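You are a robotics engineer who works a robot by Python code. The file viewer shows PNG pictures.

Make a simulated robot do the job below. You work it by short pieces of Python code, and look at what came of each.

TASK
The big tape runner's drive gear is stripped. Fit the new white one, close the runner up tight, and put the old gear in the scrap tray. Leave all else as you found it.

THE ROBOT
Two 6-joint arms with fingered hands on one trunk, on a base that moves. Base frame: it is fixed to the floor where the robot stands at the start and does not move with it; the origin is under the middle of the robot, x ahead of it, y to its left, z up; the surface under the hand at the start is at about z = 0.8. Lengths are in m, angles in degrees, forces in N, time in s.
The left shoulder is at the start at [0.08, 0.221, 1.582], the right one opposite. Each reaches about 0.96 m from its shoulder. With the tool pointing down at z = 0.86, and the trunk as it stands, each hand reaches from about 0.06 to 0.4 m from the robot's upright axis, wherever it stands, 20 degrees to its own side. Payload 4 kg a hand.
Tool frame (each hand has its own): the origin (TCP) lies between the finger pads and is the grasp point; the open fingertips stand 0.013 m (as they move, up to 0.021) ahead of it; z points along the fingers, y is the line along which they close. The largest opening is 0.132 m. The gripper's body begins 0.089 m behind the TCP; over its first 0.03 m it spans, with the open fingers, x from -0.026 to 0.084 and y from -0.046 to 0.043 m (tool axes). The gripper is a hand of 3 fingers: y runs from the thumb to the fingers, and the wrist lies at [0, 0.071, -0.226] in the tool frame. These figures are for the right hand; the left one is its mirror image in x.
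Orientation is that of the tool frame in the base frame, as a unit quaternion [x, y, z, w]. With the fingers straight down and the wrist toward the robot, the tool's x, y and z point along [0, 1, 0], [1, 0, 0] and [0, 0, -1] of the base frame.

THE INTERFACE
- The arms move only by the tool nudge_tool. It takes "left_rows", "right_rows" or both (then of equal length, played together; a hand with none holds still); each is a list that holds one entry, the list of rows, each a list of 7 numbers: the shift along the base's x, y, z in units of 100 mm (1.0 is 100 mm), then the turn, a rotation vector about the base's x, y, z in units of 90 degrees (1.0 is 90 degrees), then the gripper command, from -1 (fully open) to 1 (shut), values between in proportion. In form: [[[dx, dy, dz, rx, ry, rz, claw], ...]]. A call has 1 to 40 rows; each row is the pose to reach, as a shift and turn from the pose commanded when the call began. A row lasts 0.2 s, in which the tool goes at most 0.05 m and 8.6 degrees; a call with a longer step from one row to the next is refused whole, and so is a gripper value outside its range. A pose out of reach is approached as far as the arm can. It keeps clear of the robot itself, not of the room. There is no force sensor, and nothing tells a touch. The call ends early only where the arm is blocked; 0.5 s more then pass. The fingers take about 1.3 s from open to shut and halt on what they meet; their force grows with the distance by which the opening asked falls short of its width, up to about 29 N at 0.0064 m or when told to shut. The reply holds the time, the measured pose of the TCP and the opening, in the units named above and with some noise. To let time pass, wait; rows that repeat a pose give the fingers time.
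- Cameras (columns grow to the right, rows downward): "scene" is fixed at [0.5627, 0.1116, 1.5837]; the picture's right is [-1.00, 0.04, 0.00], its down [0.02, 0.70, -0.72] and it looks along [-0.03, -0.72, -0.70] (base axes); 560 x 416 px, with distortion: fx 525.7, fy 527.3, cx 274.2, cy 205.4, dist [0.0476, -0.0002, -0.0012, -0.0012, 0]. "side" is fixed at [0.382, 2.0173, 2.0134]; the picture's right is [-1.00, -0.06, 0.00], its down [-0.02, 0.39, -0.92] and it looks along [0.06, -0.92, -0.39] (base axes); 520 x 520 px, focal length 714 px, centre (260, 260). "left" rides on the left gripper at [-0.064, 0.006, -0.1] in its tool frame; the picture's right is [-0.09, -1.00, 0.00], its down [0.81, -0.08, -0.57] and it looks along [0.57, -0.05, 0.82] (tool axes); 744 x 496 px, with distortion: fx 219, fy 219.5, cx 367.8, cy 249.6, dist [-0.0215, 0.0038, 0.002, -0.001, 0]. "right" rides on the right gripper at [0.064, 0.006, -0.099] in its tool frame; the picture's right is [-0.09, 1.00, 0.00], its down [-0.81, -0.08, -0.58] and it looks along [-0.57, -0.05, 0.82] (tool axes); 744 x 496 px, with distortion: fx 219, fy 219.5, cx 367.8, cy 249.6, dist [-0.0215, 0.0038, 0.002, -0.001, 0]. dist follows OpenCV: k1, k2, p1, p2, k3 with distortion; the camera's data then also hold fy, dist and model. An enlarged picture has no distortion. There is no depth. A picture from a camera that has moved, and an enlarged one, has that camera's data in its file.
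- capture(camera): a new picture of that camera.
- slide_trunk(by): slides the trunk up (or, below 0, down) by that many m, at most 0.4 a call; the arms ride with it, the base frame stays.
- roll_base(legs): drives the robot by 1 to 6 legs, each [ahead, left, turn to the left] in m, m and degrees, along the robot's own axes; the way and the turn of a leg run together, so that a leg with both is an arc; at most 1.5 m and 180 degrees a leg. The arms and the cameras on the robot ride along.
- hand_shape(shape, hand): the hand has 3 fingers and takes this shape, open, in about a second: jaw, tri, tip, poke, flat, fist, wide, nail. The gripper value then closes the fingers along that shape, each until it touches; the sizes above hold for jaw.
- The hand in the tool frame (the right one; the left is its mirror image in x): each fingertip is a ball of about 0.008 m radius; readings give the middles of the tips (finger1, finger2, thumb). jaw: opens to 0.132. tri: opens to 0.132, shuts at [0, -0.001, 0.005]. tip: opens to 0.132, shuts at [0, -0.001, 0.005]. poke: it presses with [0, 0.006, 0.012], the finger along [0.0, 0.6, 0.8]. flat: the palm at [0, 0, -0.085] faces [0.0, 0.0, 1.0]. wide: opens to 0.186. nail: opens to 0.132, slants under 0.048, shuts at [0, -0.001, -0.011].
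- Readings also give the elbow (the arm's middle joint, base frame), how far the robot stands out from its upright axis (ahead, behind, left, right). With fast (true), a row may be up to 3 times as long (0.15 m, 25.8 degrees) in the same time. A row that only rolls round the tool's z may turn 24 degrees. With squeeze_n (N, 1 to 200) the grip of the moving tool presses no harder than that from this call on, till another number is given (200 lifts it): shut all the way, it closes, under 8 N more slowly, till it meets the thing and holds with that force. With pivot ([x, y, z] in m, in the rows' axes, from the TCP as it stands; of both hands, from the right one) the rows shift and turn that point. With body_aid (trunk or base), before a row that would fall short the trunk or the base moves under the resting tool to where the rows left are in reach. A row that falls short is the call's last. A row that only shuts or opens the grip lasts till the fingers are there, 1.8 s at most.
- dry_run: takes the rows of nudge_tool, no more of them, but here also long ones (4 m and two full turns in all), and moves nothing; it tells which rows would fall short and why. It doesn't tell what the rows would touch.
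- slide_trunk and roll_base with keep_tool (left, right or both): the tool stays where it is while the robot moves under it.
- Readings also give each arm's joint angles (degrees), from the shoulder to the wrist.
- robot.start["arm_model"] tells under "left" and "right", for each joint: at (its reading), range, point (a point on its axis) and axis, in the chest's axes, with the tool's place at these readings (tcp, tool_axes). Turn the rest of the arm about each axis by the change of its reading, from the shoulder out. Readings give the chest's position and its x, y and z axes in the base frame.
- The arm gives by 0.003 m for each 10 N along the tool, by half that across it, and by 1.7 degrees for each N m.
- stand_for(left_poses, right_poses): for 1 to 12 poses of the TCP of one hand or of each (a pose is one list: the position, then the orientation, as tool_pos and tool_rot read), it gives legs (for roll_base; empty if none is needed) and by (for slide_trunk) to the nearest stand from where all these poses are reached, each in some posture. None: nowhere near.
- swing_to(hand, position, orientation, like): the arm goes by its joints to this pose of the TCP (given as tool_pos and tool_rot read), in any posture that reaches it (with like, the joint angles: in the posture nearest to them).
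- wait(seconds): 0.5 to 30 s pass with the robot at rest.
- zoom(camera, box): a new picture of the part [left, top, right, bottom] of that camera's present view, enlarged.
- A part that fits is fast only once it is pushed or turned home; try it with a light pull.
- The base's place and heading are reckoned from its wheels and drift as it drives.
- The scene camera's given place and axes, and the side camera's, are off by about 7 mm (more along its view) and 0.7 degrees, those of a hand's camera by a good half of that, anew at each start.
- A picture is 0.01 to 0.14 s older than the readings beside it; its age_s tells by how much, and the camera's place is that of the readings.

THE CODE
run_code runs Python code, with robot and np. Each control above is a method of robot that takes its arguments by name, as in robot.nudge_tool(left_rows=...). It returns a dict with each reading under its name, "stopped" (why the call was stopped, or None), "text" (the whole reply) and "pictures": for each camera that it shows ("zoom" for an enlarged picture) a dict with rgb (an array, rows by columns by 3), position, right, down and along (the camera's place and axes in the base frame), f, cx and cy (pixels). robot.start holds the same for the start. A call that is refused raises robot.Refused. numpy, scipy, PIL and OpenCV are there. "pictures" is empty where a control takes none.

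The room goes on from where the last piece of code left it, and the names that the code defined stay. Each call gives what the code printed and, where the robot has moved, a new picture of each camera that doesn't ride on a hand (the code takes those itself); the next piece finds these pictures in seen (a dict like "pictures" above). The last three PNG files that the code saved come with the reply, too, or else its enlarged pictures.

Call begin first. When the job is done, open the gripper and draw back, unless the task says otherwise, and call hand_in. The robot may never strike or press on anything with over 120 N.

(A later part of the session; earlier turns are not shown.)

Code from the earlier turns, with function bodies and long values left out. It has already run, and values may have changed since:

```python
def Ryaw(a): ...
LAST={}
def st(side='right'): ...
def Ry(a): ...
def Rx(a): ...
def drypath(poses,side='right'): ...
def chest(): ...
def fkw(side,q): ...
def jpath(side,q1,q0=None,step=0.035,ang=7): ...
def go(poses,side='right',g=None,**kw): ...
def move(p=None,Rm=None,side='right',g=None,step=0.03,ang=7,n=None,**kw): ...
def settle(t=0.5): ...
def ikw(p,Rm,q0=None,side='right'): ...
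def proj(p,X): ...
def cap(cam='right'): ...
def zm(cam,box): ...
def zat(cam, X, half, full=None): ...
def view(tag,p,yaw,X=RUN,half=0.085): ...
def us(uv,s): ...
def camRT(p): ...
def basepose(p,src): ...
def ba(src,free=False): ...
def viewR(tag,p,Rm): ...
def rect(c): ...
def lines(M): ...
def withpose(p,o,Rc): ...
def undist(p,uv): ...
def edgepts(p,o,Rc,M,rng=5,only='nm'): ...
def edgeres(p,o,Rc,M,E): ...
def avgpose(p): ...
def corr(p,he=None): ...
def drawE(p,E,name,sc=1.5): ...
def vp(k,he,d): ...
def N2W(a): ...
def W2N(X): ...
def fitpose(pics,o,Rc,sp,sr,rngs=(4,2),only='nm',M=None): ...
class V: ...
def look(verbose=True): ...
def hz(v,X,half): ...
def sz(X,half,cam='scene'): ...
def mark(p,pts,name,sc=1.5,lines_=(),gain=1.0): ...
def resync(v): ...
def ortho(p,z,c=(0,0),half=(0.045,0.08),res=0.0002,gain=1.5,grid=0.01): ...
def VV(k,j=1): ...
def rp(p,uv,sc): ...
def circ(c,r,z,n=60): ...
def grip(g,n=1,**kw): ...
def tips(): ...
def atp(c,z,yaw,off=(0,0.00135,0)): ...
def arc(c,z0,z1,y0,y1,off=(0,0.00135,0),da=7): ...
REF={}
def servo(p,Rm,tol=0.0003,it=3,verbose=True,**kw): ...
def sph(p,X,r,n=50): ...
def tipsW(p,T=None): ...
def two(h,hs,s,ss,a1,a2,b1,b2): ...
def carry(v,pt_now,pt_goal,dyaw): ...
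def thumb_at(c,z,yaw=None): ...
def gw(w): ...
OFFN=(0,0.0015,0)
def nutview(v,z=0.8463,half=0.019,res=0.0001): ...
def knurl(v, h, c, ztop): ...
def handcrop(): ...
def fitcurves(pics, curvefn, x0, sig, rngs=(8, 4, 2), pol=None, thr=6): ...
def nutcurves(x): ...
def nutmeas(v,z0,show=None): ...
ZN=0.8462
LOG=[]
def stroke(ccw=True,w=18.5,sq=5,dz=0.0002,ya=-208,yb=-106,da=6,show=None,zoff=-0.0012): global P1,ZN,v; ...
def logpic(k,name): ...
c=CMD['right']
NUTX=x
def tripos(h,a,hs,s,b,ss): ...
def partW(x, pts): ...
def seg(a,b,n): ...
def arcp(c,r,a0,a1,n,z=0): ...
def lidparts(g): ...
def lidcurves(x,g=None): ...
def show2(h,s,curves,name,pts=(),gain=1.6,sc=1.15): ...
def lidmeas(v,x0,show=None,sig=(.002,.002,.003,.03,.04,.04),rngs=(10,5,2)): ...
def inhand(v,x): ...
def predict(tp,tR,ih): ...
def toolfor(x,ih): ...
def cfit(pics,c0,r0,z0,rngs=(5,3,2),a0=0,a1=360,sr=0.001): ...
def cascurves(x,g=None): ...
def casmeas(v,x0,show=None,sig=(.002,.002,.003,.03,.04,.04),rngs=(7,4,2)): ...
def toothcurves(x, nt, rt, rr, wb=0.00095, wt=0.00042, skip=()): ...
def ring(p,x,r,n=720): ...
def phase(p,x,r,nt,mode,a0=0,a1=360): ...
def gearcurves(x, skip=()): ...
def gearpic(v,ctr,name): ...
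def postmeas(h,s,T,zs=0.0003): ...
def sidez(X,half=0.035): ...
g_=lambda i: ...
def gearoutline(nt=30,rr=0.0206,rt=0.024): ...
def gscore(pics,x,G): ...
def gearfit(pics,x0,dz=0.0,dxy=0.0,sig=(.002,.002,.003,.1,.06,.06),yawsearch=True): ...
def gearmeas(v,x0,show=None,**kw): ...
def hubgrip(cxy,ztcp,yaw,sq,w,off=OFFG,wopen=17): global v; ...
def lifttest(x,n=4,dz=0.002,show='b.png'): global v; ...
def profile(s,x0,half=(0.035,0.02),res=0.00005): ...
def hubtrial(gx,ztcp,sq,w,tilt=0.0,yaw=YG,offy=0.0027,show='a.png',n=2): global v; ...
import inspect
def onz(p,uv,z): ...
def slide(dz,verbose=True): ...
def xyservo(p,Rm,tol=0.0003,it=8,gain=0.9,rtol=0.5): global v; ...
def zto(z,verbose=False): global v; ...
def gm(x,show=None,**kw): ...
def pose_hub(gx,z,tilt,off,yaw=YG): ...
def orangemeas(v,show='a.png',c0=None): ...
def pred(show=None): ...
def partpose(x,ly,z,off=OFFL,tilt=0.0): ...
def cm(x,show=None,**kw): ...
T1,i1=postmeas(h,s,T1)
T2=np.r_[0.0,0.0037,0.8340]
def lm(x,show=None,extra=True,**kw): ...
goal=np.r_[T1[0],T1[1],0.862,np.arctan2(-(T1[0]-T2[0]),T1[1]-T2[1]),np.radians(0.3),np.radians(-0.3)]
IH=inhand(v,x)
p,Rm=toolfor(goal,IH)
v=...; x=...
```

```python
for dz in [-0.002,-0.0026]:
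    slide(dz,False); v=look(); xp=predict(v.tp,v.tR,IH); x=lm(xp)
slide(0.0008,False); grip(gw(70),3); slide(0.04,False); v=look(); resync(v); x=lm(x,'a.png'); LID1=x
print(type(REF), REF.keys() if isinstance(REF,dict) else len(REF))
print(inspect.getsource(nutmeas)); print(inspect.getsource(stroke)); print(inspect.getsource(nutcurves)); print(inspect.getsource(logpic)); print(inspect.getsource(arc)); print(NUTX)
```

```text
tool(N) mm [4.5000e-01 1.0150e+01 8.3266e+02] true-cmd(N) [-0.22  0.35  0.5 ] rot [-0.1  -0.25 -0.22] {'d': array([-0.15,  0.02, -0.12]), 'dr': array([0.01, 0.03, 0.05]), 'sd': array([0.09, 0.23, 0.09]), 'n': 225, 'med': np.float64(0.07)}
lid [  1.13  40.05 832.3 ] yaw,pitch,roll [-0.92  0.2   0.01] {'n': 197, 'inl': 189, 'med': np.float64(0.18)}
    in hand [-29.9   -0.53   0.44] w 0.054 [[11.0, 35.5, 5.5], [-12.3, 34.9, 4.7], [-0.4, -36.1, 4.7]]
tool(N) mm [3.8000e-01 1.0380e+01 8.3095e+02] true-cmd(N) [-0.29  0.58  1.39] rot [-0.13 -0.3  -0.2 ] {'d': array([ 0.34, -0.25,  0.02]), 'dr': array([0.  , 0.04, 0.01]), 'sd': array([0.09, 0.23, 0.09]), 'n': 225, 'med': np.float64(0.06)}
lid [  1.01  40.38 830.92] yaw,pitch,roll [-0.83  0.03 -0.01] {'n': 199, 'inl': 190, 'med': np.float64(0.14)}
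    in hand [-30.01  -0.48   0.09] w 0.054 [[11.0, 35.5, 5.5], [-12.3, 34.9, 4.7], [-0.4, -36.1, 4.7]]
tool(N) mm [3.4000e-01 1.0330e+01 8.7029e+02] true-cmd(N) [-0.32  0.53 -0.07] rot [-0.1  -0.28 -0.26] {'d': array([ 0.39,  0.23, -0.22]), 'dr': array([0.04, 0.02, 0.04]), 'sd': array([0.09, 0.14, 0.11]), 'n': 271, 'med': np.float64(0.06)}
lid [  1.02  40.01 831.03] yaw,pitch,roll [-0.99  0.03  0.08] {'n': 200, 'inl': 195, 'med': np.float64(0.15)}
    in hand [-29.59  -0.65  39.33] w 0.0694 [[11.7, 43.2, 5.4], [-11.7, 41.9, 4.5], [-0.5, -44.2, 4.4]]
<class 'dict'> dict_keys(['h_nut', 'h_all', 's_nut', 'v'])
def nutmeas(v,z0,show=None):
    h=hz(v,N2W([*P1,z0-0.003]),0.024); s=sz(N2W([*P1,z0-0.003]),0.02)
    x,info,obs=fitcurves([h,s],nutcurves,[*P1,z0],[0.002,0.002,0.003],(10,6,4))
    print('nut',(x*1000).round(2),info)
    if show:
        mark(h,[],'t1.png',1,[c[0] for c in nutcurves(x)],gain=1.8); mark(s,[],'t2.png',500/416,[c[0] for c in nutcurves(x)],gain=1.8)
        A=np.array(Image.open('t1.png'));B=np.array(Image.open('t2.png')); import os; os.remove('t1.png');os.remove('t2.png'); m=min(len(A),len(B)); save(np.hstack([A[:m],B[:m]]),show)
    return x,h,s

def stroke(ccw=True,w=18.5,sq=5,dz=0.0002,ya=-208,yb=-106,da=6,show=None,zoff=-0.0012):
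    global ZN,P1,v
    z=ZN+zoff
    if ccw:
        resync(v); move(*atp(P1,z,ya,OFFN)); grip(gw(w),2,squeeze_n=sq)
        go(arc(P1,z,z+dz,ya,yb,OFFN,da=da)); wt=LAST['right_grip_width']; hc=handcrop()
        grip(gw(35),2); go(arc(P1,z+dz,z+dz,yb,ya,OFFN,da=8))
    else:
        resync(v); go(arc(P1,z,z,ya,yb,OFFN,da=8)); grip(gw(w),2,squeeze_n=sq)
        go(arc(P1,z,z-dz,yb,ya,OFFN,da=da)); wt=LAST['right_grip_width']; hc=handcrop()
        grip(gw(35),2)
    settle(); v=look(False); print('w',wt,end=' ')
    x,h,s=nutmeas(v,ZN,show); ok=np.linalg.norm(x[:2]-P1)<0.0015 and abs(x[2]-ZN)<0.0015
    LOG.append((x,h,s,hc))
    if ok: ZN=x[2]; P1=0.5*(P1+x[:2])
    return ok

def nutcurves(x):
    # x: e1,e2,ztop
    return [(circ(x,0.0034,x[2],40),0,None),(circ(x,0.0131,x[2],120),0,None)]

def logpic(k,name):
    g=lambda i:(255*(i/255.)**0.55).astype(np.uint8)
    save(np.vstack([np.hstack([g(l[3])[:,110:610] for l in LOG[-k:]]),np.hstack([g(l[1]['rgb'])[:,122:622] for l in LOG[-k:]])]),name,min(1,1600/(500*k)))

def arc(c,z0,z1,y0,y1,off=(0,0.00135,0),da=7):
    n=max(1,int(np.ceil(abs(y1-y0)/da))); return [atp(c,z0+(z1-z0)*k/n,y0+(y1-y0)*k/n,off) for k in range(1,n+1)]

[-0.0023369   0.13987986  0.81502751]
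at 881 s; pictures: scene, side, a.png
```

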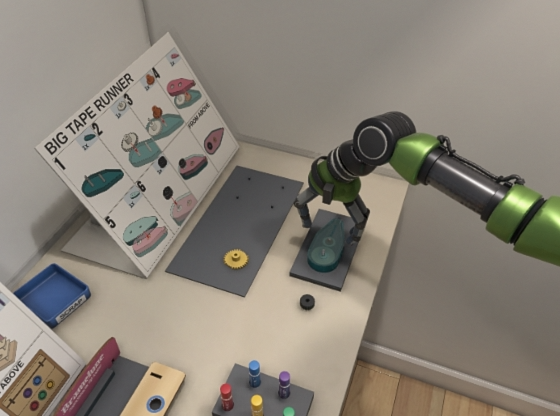

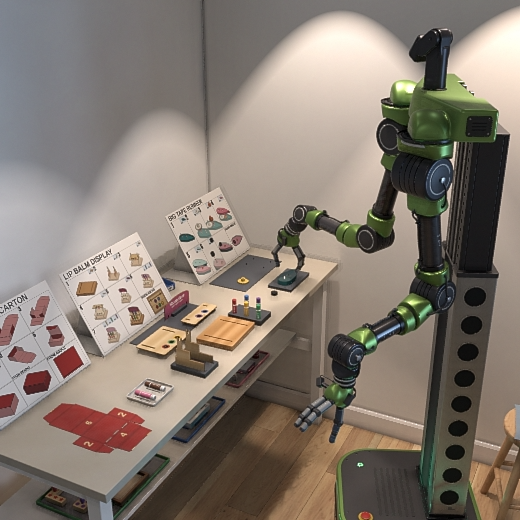

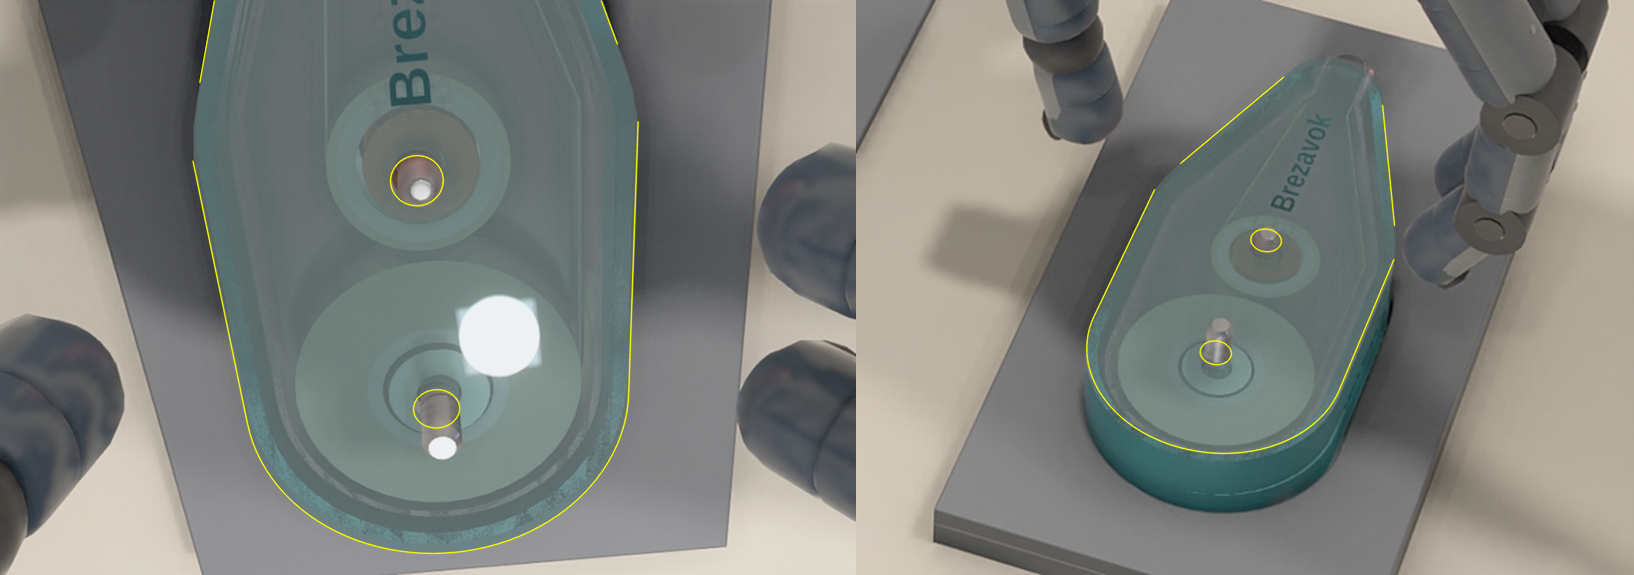

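```python
ctr=N2W(T1); h=hz(v,ctr,0.012); s=sz(ctr,0.012); T1,i1=postmeas(h,s,T1); print(T1*1000,i1)
show2(h,s,[N2W(arcp(T1[:2],0.0021,0,360,40,T1[2]))],'b.png',gain=1.3)
move(c['p']+[0,0,0.005],step=0.01,g=gw(38))
move(*atp(NUTX[:2],0.875,-185,OFFN),step=0.02); move(*atp(NUTX[:2],0.845,-185,OFFN),step=0.008); settle(); v=look()
P1=NUTX[:2].copy(); nx,h,s=nutmeas(v,NUTX[2],'a.png'); st()
```

```text
[4.25613736e-01 4.01701455e+01 8.41086208e+02] {'n': 80, 'inl': 68, 'med': np.float64(0.42)}
tool(N) mm [ -0.92 140.62 846.89] true-cmd(N) [-0.01  0.28  1.89] rot [-0.1   0.13  0.32] {'d': array([ 0.18,  0.61, -0.29]), 'dr': array([ 0.02, -0.01,  0.04]), 'sd': array([0.2 , 0.22, 0.1 ]), 'n': 91, 'med': np.float64(0.07)}
nut [ -2.38 139.97 815.06] {'n': 311, 'inl': 153, 'med': np.float64(1.02)}
right meas [ 0.4875 -0.4344  0.8471] err mm [-0.6 -0.9  2.1] rot err [-0.07  0.25  0.38] w 0.0398 q [31.5, 2.3, 0.0, 88.5, 20.4, -55.8, 147.0] chest [0.0022, 0.0002, 1.4787] t 885.5
at 885 s; pictures: scene, side, b.png, a.png
```

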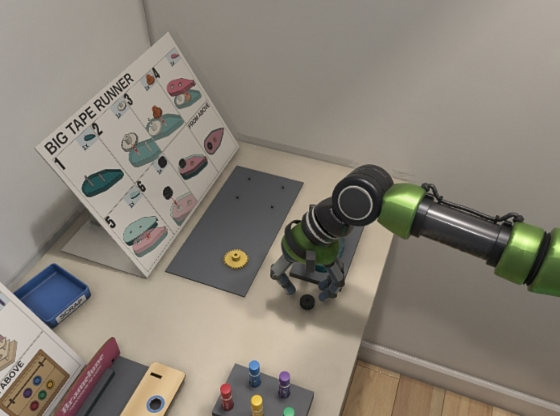

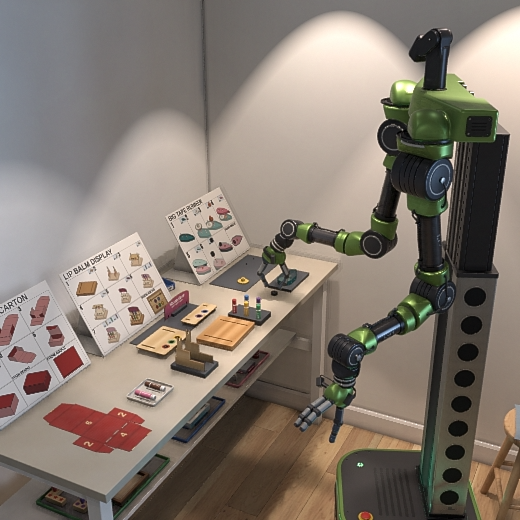

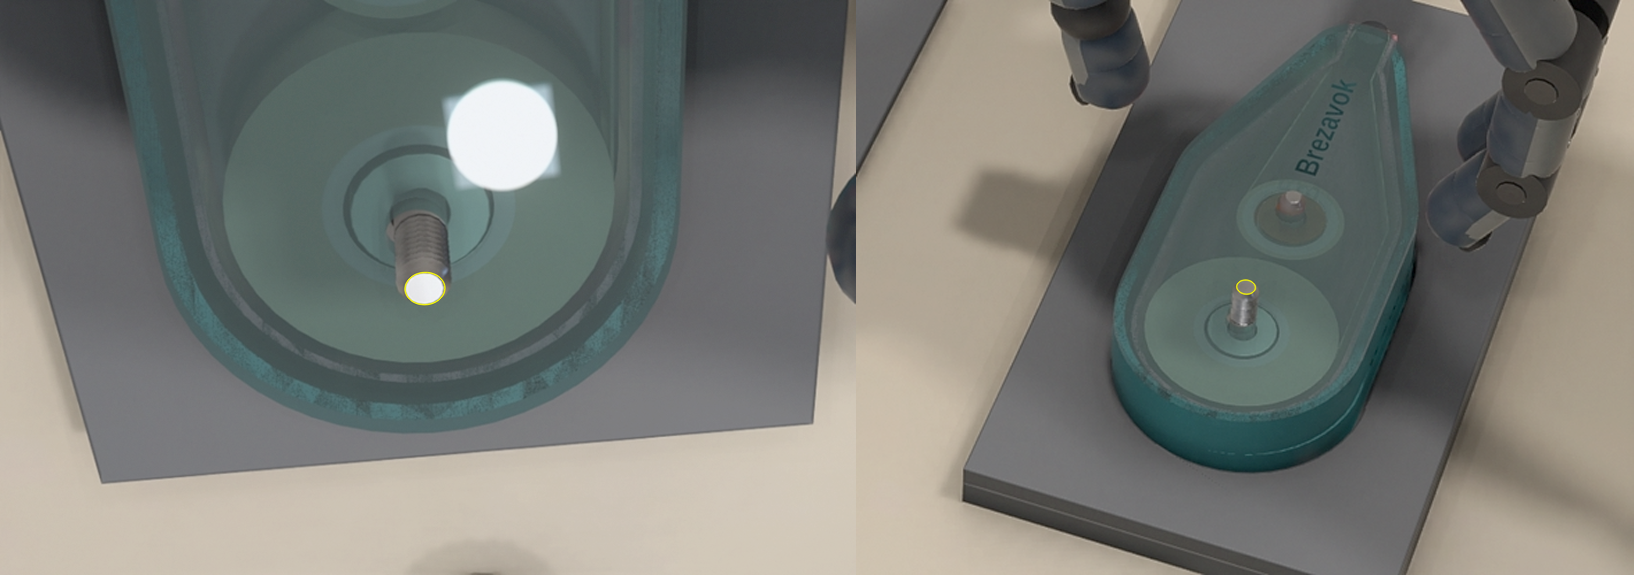

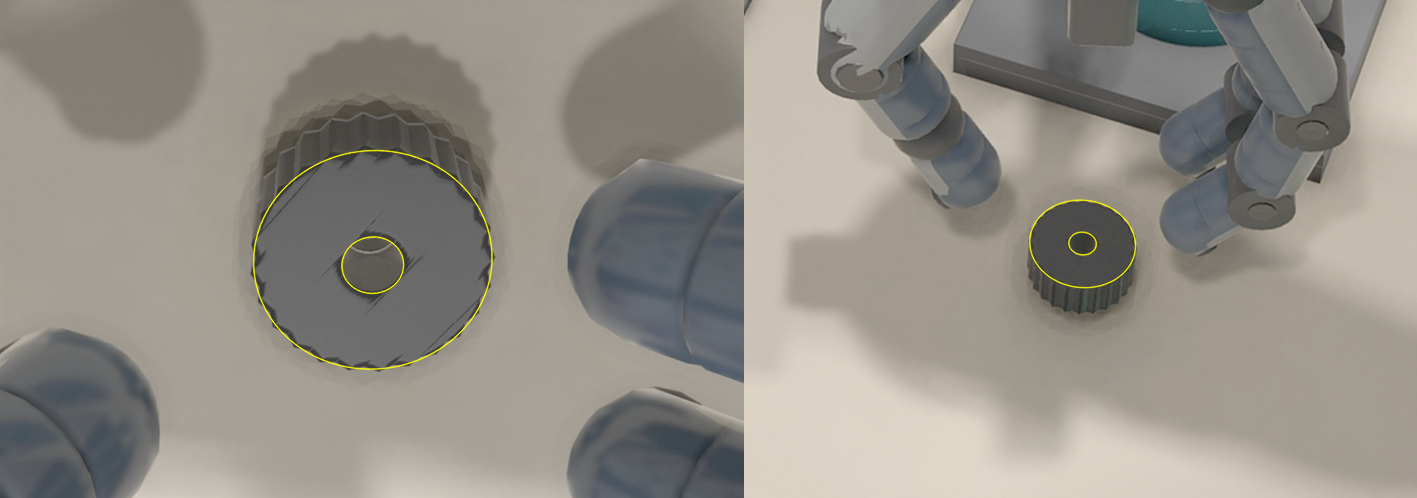

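```python
def nutcurves6(x):
    return [(partW(x,arcp((0,0),0.0034,0,360,40)),0,None),(partW(x,arcp((0,0),0.0131,0,360,120)),0,None)]
def nm(x0,show=None,rngs=(10,6,4)):
    ctr=N2W(np.array(x0[:3])-[0,0,0.003]); h=hz(v,ctr,0.024); s=sz(ctr,0.02)
    x,info,_=fitcurves([h,s],nutcurves6,x0,[.002,.002,.003,1e-4,.05,.05],rngs)
    print('nut',(x[:3]*1000).round(2),np.degrees(x[4:]).round(2),info,'in hand',(inhand(v,x)[0]*1000).round(2),end=' '); tips()
    if show: show2(h,s,[c_[0] for c_ in nutcurves6(x)]+[partW(x,arcp((0,0),0.0131,0,360,120,-0.011))],show,gain=1.7)
    return x
p,Rm=atp(nx[:2],0.83,-185,OFFN); zto(0.832); xyservo(p,Rm,tol=0.0005,it=4); zto(0.8152)
grip(gw(25),2,squeeze_n=4.5); grip(gw(19),2); settle(); v=look(); x=nm(np.r_[nx,0,0,0],'a.png')
slide(0.008); v=look(); x=nm(x+[0,0,0.008,0,0,0],'b.png')
```

```text
tool(N) mm [-7.9000e-01  1.4024e+02  8.3215e+02] true-cmd(N) [ 0.12 -0.1   2.04] rot [-0.13  0.18  0.37] {'d': array([-0.04,  0.35, -0.57]), 'dr': array([0.01, 0.01, 0.02]), 'sd': array([0.19, 0.21, 0.08]), 'n': 88, 'med': np.float64(0.05)}
xyservo err [ 0.17 -0.19  2.15] rot [-0.13  0.18  0.37] it 0
tool(N) mm [-1.6000e-01  1.4065e+02  8.1506e+02] true-cmd(N) [0.76 0.31 1.9 ] rot [-0.11  0.12  0.31] {'d': array([ 0.19, -0.25,  0.14]), 'dr': array([-0.03,  0.02,  0.  ]), 'sd': array([0.15, 0.15, 0.07]), 'n': 82, 'med': np.float64(0.06)}
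tool(N) mm [-5.3000e-01  1.4041e+02  8.1509e+02] true-cmd(N) [0.38 0.06 1.93] rot [-0.12  0.15  0.3 ] {'d': array([ 0.14, -0.18,  0.07]), 'dr': array([-0.03,  0.04, -0.02]), 'sd': array([0.15, 0.14, 0.07]), 'n': 84, 'med': np.float64(0.08)}
nut [ -2.63 139.81 815.08] [ 1.47 -1.75] {'n': 310, 'inl': 144, 'med': np.float64(1.12)} in hand [-0.1   2.19  0.02] w 0.0213 [[11.5, 17.8, 5.0], [-12.0, 17.6, 4.7], [-0.4, -19.0, 3.8]]
slide 0.008 dt 0.8 chest [0.001, 0.0004, 1.4562]
tool(N) mm [ -1.1  140.45 823.03] true-cmd(N) [-0.19  0.1   1.87] rot [-0.13  0.21  0.35] {'d': array([ 0.02, -0.35, -1.04]), 'dr': array([-0.02,  0.03,  0.01]), 'sd': array([0.18, 0.2 , 0.08]), 'n': 84, 'med': np.float64(0.07)}
nut [ -3.19 139.87 822.91] [ 1.59 -1.81] {'n': 312, 'inl': 135, 'med': np.float64(1.18)} in hand [-0.12  2.16  0.14] w 0.0213 [[11.5, 17.8, 5.0], [-12.0, 17.6, 4.7], [-0.4, -19.0, 3.8]]
at 891 s; pictures: scene, side, a.png, b.png
```

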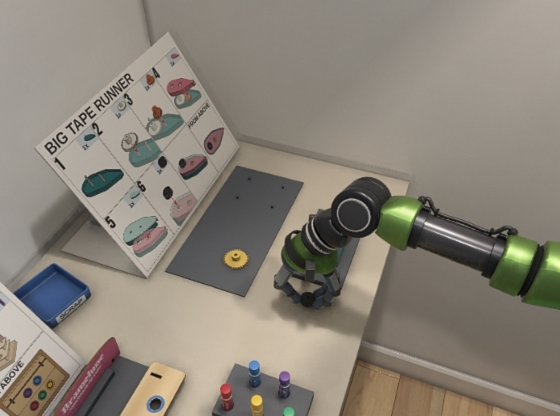

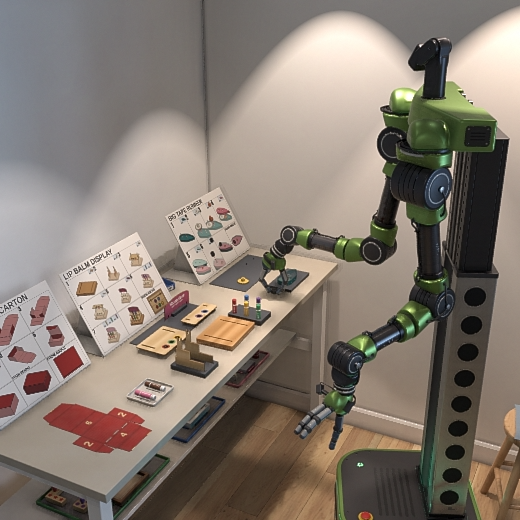

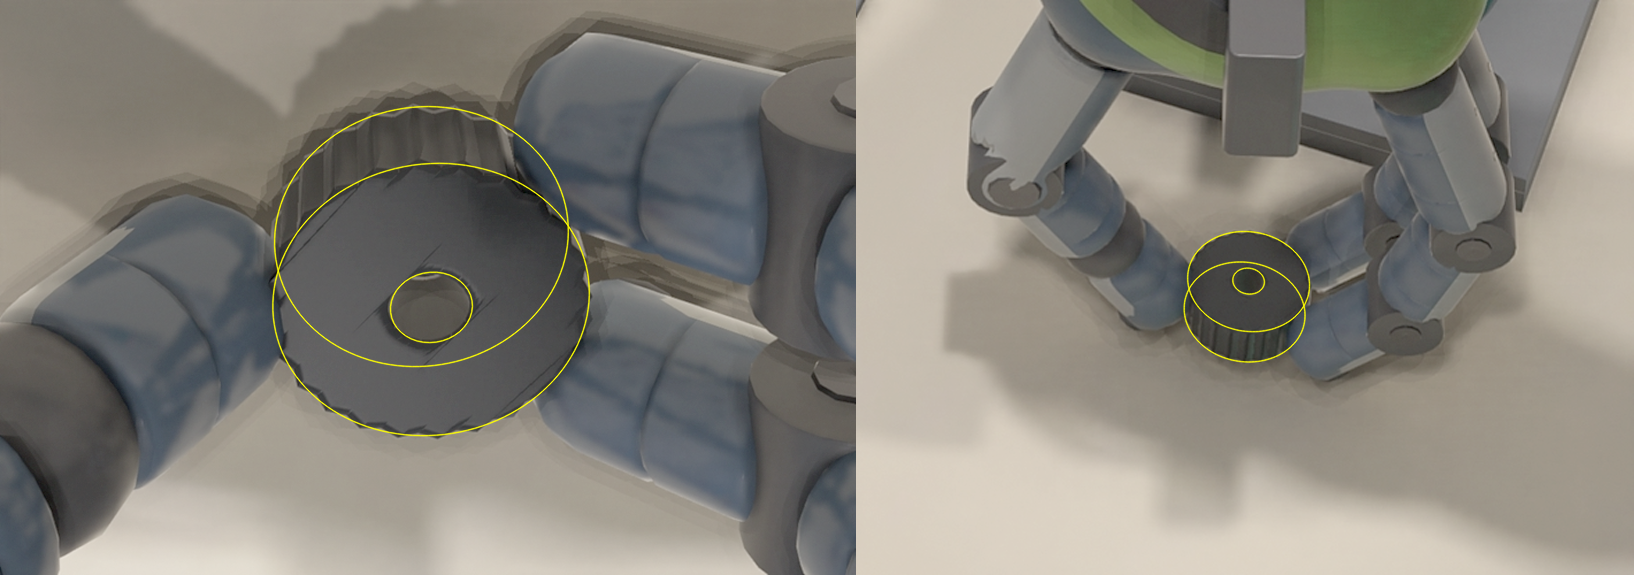

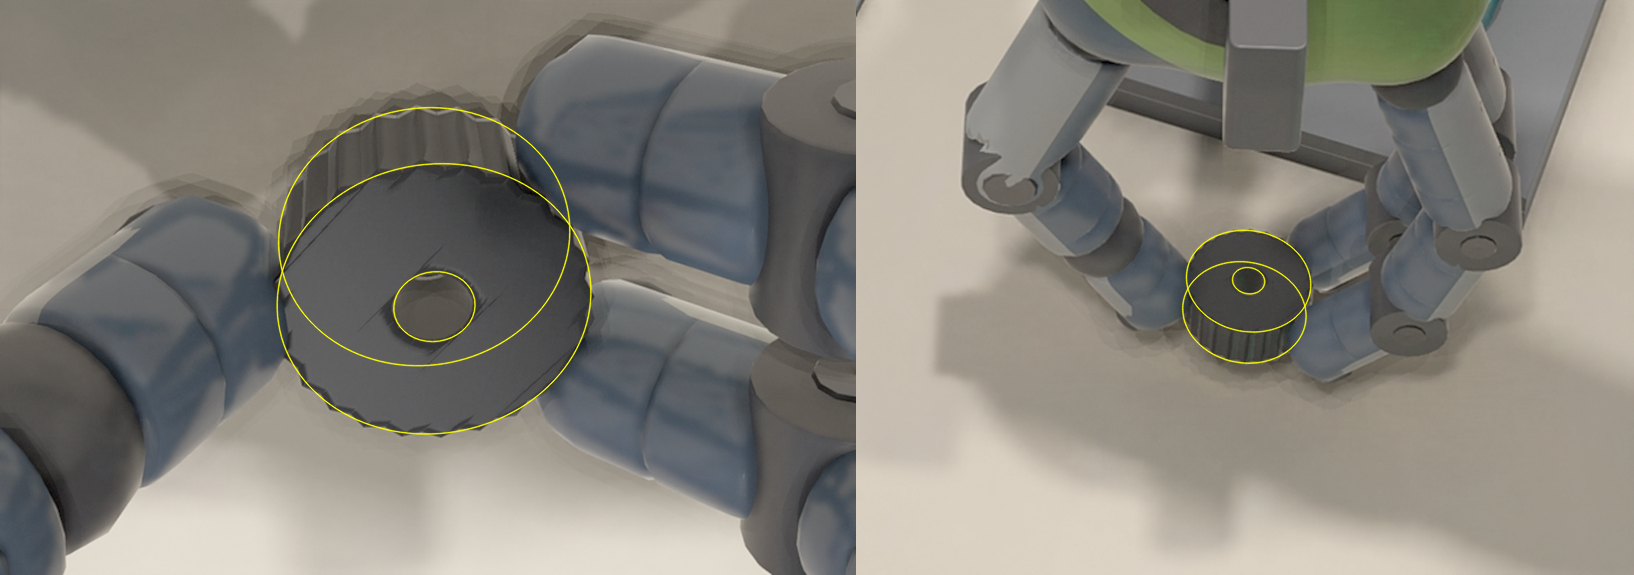

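```python
IH=inhand(v,x*[1,1,1,1,0,0]); resync(v)
move(c['p']+[0,0,0.045],step=0.012)
goal=np.r_[T1[0],T1[1],0.867,np.radians(-15),0,0]; p,Rm=toolfor(goal,IH); move(p,Rm,step=0.012); settle(); v=look()
goal[2]=0.8585; p,Rm=toolfor(goal,IH); zto(p[2]); xyservo(p,Rm,tol=0.0003,it=8,rtol=0.4)
xp=predict(v.tp,v.tR,IH); print(xp[:3]*1000,np.degrees(xp[3:])); x=nm(xp,'a.png'); st()
```

```text
tool(N) mm [  3.29  39.88 868.46] true-cmd(N) [ 0.7  -0.3   1.34] rot [-0.05  0.14  0.08] {'d': array([-0.03,  0.33, -0.26]), 'dr': array([0.02, 0.03, 0.02]), 'sd': array([0.13, 0.27, 0.11]), 'n': 195, 'med': np.float64(0.05)}
tool(N) mm [  3.35  40.16 859.13] true-cmd(N) [ 0.76 -0.03  1.84] rot [-0.08  0.12  0.07] {'d': array([0.3 , 0.24, 0.06]), 'dr': array([ 0.02, -0.03, -0.01]), 'sd': array([0.11, 0.23, 0.1 ]), 'n': 205, 'med': np.float64(0.06)}
xyservo err [-0.08 -0.19  0.61] rot [-0.09  0.15  0.09] it 2
[3.42751250e-01 3.99731711e+01 8.59116697e+02] [-14.90910741  -0.12325398   0.11716431]
nut [4.200e-01 4.002e+01 8.593e+02] [ 1.   -0.33] {'n': 307, 'inl': 179, 'med': np.float64(0.77)} in hand [-0.15  2.08 -0.05] w 0.0213 [[11.5, 17.8, 5.0], [-12.0, 17.6, 4.7], [-0.4, -19.0, 3.8]]
right meas [ 0.4516 -0.5287  0.8598] err mm [-0.5 -2.   2.5] rot err [-0.1   0.26  0.12] w 0.0213 q [42.7, 5.2, 0.0, 92.3, 16.5, -61.2, 153.6] chest [0.0016, 0.0005, 1.4474] t 898.0
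at 898 s; pictures: scene, side, a.png
```

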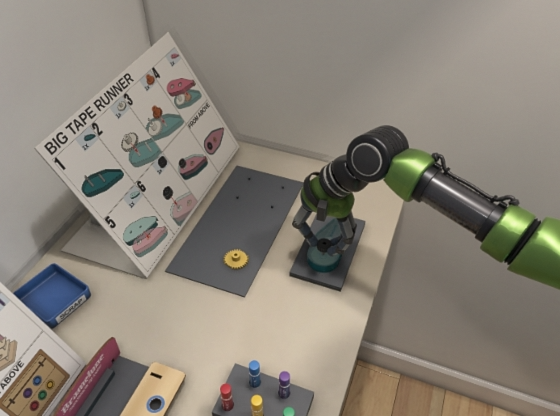

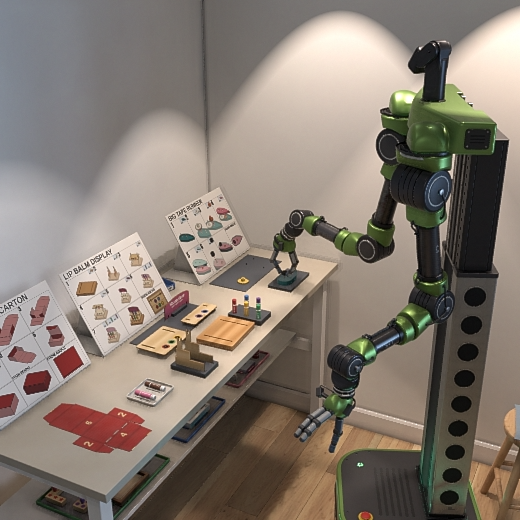

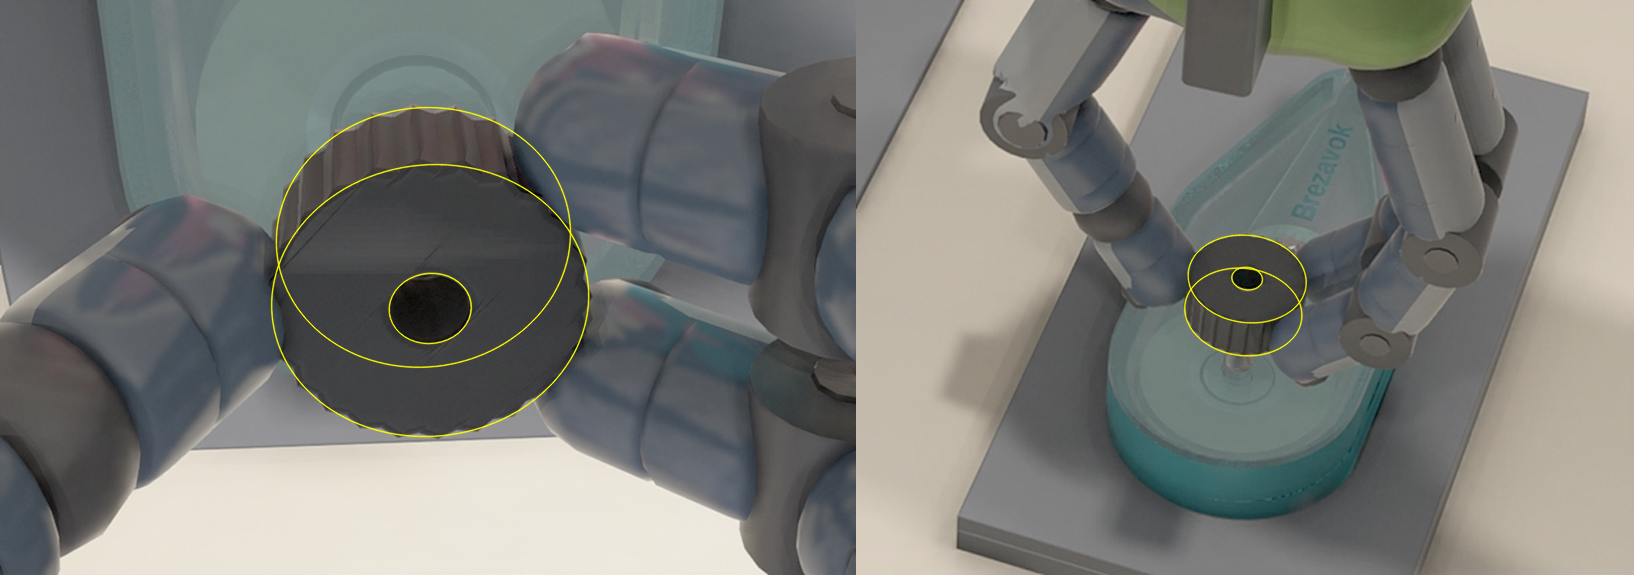

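```python
for dz in [-0.004,-0.0025,-0.002,-0.0012]:
    slide(dz,False); v=look(); xp=predict(v.tp,v.tR,IH); x=nm(xp,'a.png')
    if abs(x[2]-xp[2])>0.0008: print('shift'); break
```

```text
tool(N) mm [  2.87  39.76 855.5 ] true-cmd(N) [ 0.16 -0.72  2.21] rot [-0.05  0.19  0.09] {'d': array([-1.12,  0.15, -0.22]), 'dr': array([-0.01, -0.02, -0.02]), 'sd': array([0.1 , 0.22, 0.1 ]), 'n': 201, 'med': np.float64(0.08)}
nut [7.6000e-01 3.9830e+01 8.5548e+02] [ 1.15 -0.77] {'n': 312, 'inl': 177, 'med': np.float64(0.82)} in hand [-0.2   2.11  0.04] w 0.0213 [[11.5, 17.8, 5.0], [-12.0, 17.6, 4.7], [-0.4, -19.0, 3.8]]
tool(N) mm [  2.66  40.37 852.48] true-cmd(N) [-0.05 -0.11  1.69] rot [-0.14  0.13  0.07] {'d': array([-0.3 , -0.4 , -0.58]), 'dr': array([ 0.  , -0.01, -0.  ]), 'sd': array([0.1 , 0.22, 0.09]), 'n': 204, 'med': np.float64(0.06)}
nut [5.5000e-01 4.0230e+01 8.5277e+02] [ 0.77 -0.66] {'n': 314, 'inl': 191, 'med': np.float64(0.79)} in hand [ 0.01  2.11 -0.28] w 0.0213 [[11.5, 17.8, 5.0], [-12.0, 17.6, 4.7], [0.0, -17.8, 4.2]]
tool(N) mm [  2.61  39.86 850.1 ] true-cmd(N) [-0.11 -0.62  1.31] rot [-0.05  0.19  0.08] {'d': array([-0.18,  0.35, -0.22]), 'dr': array([0.  , 0.  , 0.03]), 'sd': array([0.09, 0.22, 0.1 ]), 'n': 198, 'med': np.float64(0.06)}
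nut [5.100e-01 3.999e+01 8.499e+02] [0.62 0.13] {'n': 312, 'inl': 190, 'med': np.float64(0.72)} in hand [-0.26  2.08  0.22] w 0.0211 [[11.5, 17.8, 5.0], [-12.0, 17.6, 4.7], [0.1, -19.1, 3.7]]
tool(N) mm [  2.86  40.16 849.73] true-cmd(N) [ 0.15 -0.32  2.14] rot [-0.13  0.17  0.07] {'d': array([-0.14,  0.37, -0.29]), 'dr': array([ 0.02, -0.  ,  0.02]), 'sd': array([0.09, 0.22, 0.09]), 'n': 199, 'med': np.float64(0.05)}
nut [5.200e-01 3.999e+01 8.499e+02] [ 0.58 -0.07] {'n': 314, 'inl': 190, 'med': np.float64(0.7)} in hand [ 0.02  2.36 -0.15] w 0.021 [[11.5, 17.8, 5.0], [-12.0, 17.6, 4.7], [0.3, -18.2, 4.2]]
at 900 s; pictures: scene, side, a.png
```

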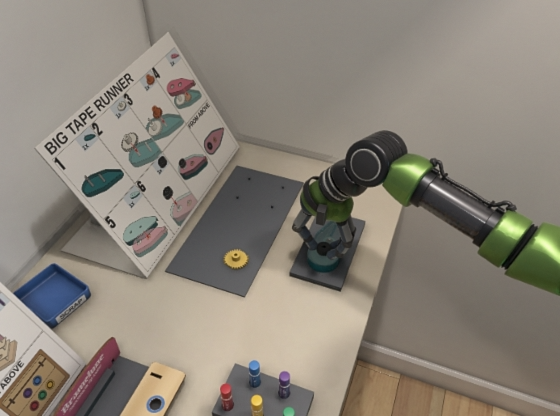

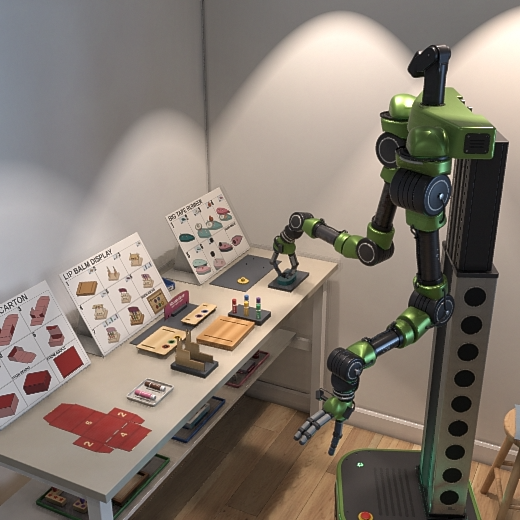

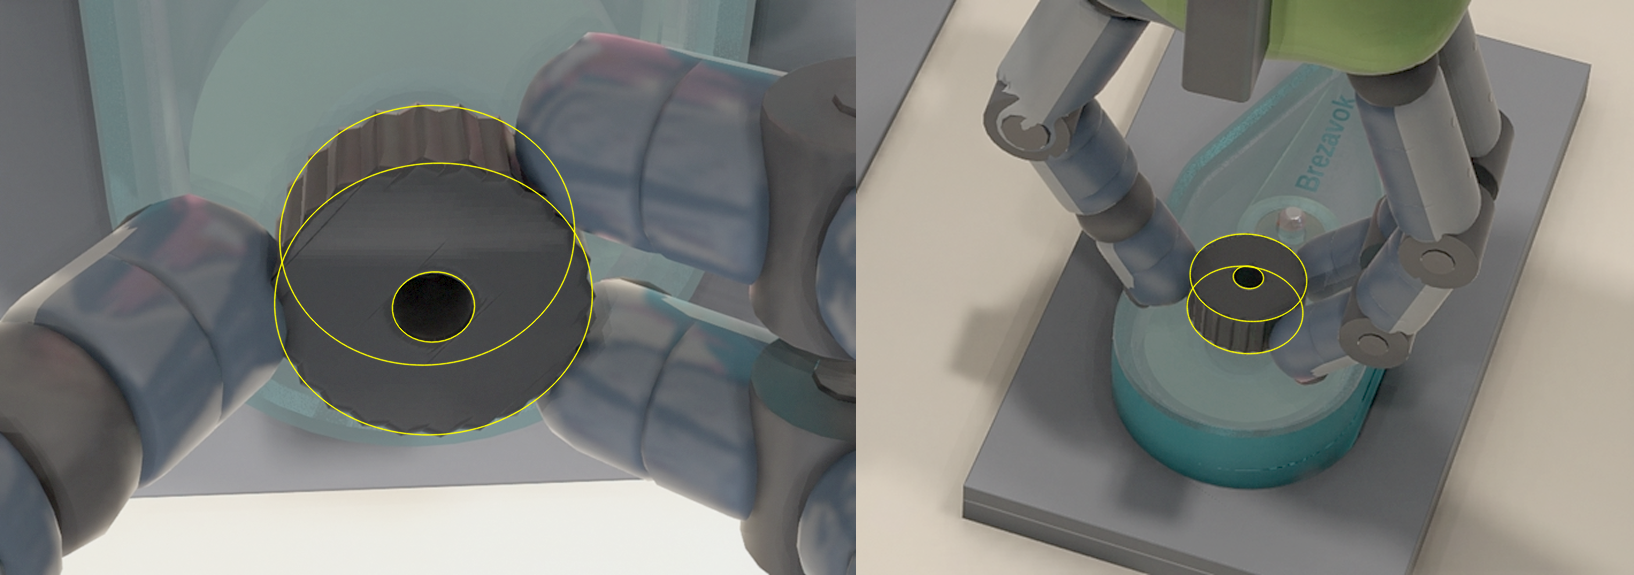

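```python
def cwstroke(w=19,sq=4.5,press=0.0006,ya=-207,yb=-107,da=6,show=None,zmin=0.8462,wopen=33,dz=0.00028):
    global ZN,P1,v
    z=max(ZN-0.0006,zmin)
    resync(v); go(arc(P1,z,z,ya,yb,OFFN,da=8)); grip(gw(w),2,squeeze_n=sq)
    go(arc(P1,z-press,z-press-dz,yb,ya,OFFN,da=da)); wt=LAST['right_grip_width']; hc=handcrop()
    grip(gw(wopen),2); settle(); v=look(False); print('t',LAST['clock'],'w',wt,'tool',(W2N(v.tp)*1000).round(1),end=' ')
    x,h,s=nutmeas(v,ZN-dz,show); ok=np.linalg.norm(x[:2]-P1)<0.0015 and abs(x[2]-ZN)<0.0012
    LOG.append((x,h,s,hc))
    if ok: ZN=x[2]; P1=0.5*(P1+x[:2])
    return ok
OFFN=(0,0.0019,0)
grip(gw(33),3); settle(); v=look(); P1=T1[:2].copy(); nx,h,s=nutmeas(v,0.850); ZN=nx[2]
resync(v); move(*atp(P1,ZN-0.0006,-207,OFFN)); settle(); v=look(False)
for i in range(3):
    if not cwstroke(show='a.png'): break
logpic(3,'b.png')
```

```text
tool(N) mm [  3.06  39.84 848.86] true-cmd(N) [ 0.35 -0.64  1.27] rot [-0.07  0.17  0.11] {'d': array([-0.02,  0.17, -0.34]), 'dr': array([ 0.01, -0.02, -0.02]), 'sd': array([0.09, 0.21, 0.09]), 'n': 200, 'med': np.float64(0.06)}
nut [5.300e-01 4.005e+01 8.499e+02] {'n': 311, 'inl': 201, 'med': np.float64(0.7)}
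t 913.5 w 0.0217 tool [  1.8  39.3 847.9] nut [4.8000e-01 3.9480e+01 8.4972e+02] {'n': 306, 'inl': 185, 'med': np.float64(0.77)}
t 923.7 w 0.0211 tool [  2.6  40.3 848.9] nut [5.1000e-01 4.0220e+01 8.4942e+02] {'n': 314, 'inl': 201, 'med': np.float64(0.64)}
t 933.8 w 0.0213 tool [  3.4  39.5 847.7] nut [5.9000e-01 3.9820e+01 8.4913e+02] {'n': 309, 'inl': 192, 'med': np.float64(0.73)}
at 934 s; pictures: scene, side, a.png, b.png
```

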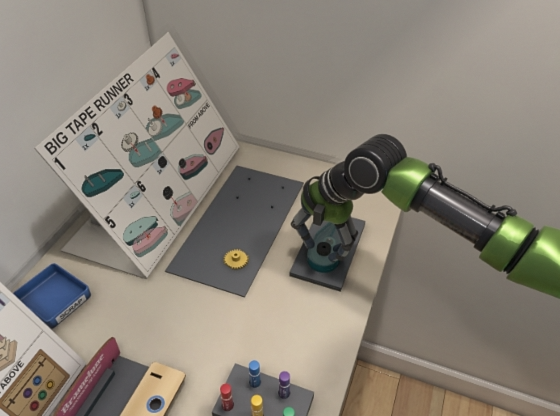

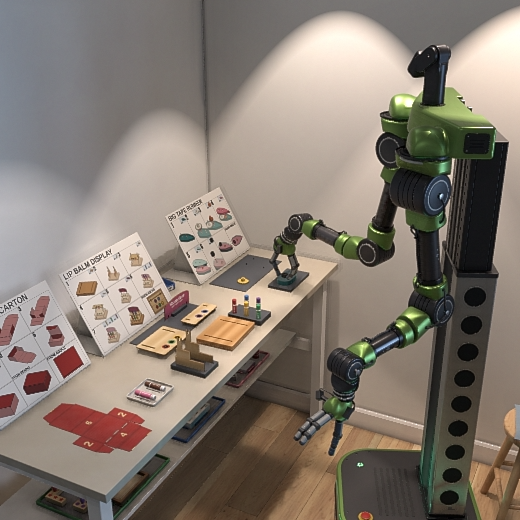

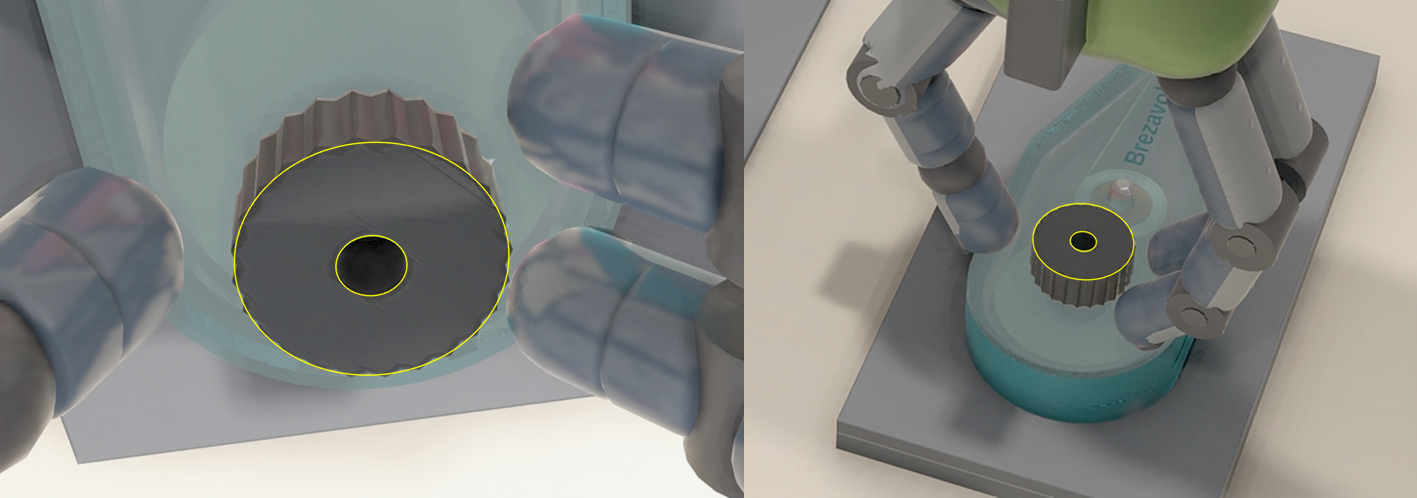

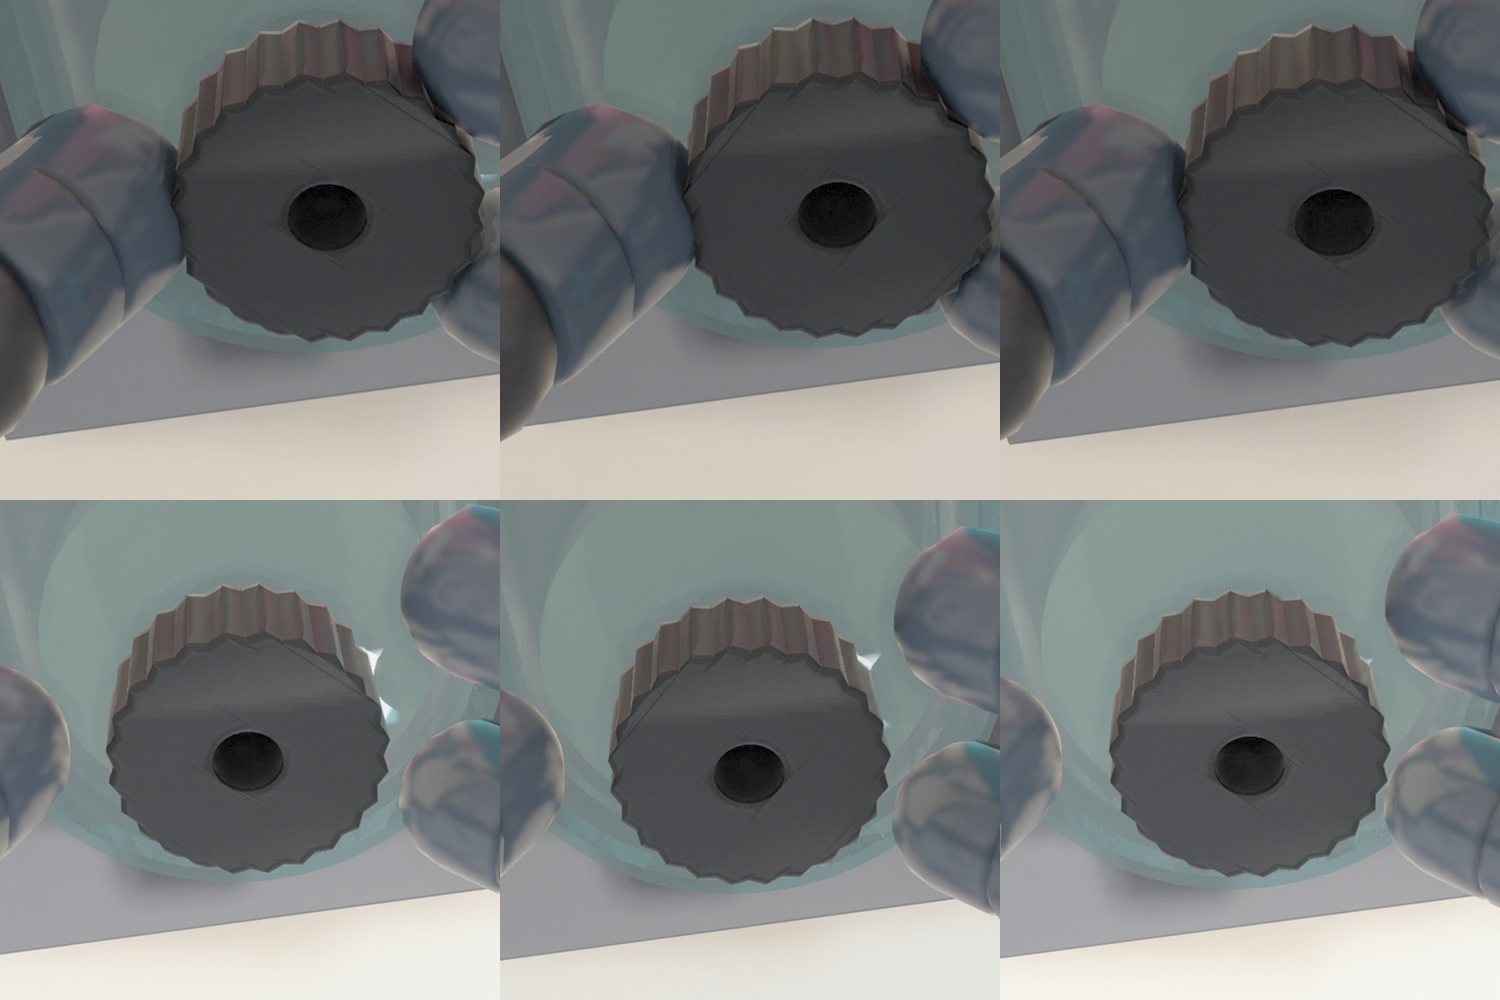

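```python
for i in range(8):
    if not cwstroke(show='a.png',press=0.0003,zmin=0.8468): break
    if ZN<0.8469: break
print(ZN,P1)
```

```text
t 943.3 w 0.0224 tool [  1.3  39.7 848. ] nut [-3.8000e-01  3.9400e+01  8.4894e+02] {'n': 311, 'inl': 203, 'med': np.float64(0.73)}
t 953.0 w 0.0227 tool [  1.5  39.3 847.4] nut [-6.2000e-01  3.9500e+01  8.4867e+02] {'n': 311, 'inl': 195, 'med': np.float64(0.69)}
t 963.1 w 0.0234 tool [  3.8  39.8 847.4] nut [6.000e-01 3.968e+01 8.484e+02] {'n': 307, 'inl': 191, 'med': np.float64(0.74)}
t 972.6 w 0.0208 tool [1.000e-01 3.980e+01 8.474e+02] nut [ -1.01  39.41 848.2 ] {'n': 307, 'inl': 185, 'med': np.float64(0.77)}
t 982.4 w 0.0214 tool [  1.8  38.8 845.9] nut [1.0000e-01 3.9490e+01 8.4787e+02] {'n': 303, 'inl': 194, 'med': np.float64(0.75)}
t 992.3 w 0.0217 tool [  1.6  39.1 847.9] nut [-5.0000e-01  3.9340e+01  8.4764e+02] {'n': 315, 'inl': 191, 'med': np.float64(0.7)}
t 1002.4 w 0.022 tool [  2.4  38.3 846.9] nut [3.100e-01 3.938e+01 8.474e+02] {'n': 307, 'inl': 192, 'med': np.float64(0.71)}
t 1012.6 w 0.0213 tool [  1.   40.4 845.5] nut [ -0.99  39.78 847.16] {'n': 312, 'inl': 192, 'med': np.float64(0.7)}
0.8471646679505442 [-0.00049873  0.03959134]
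at 1013 s; pictures: scene, side, a.png
```

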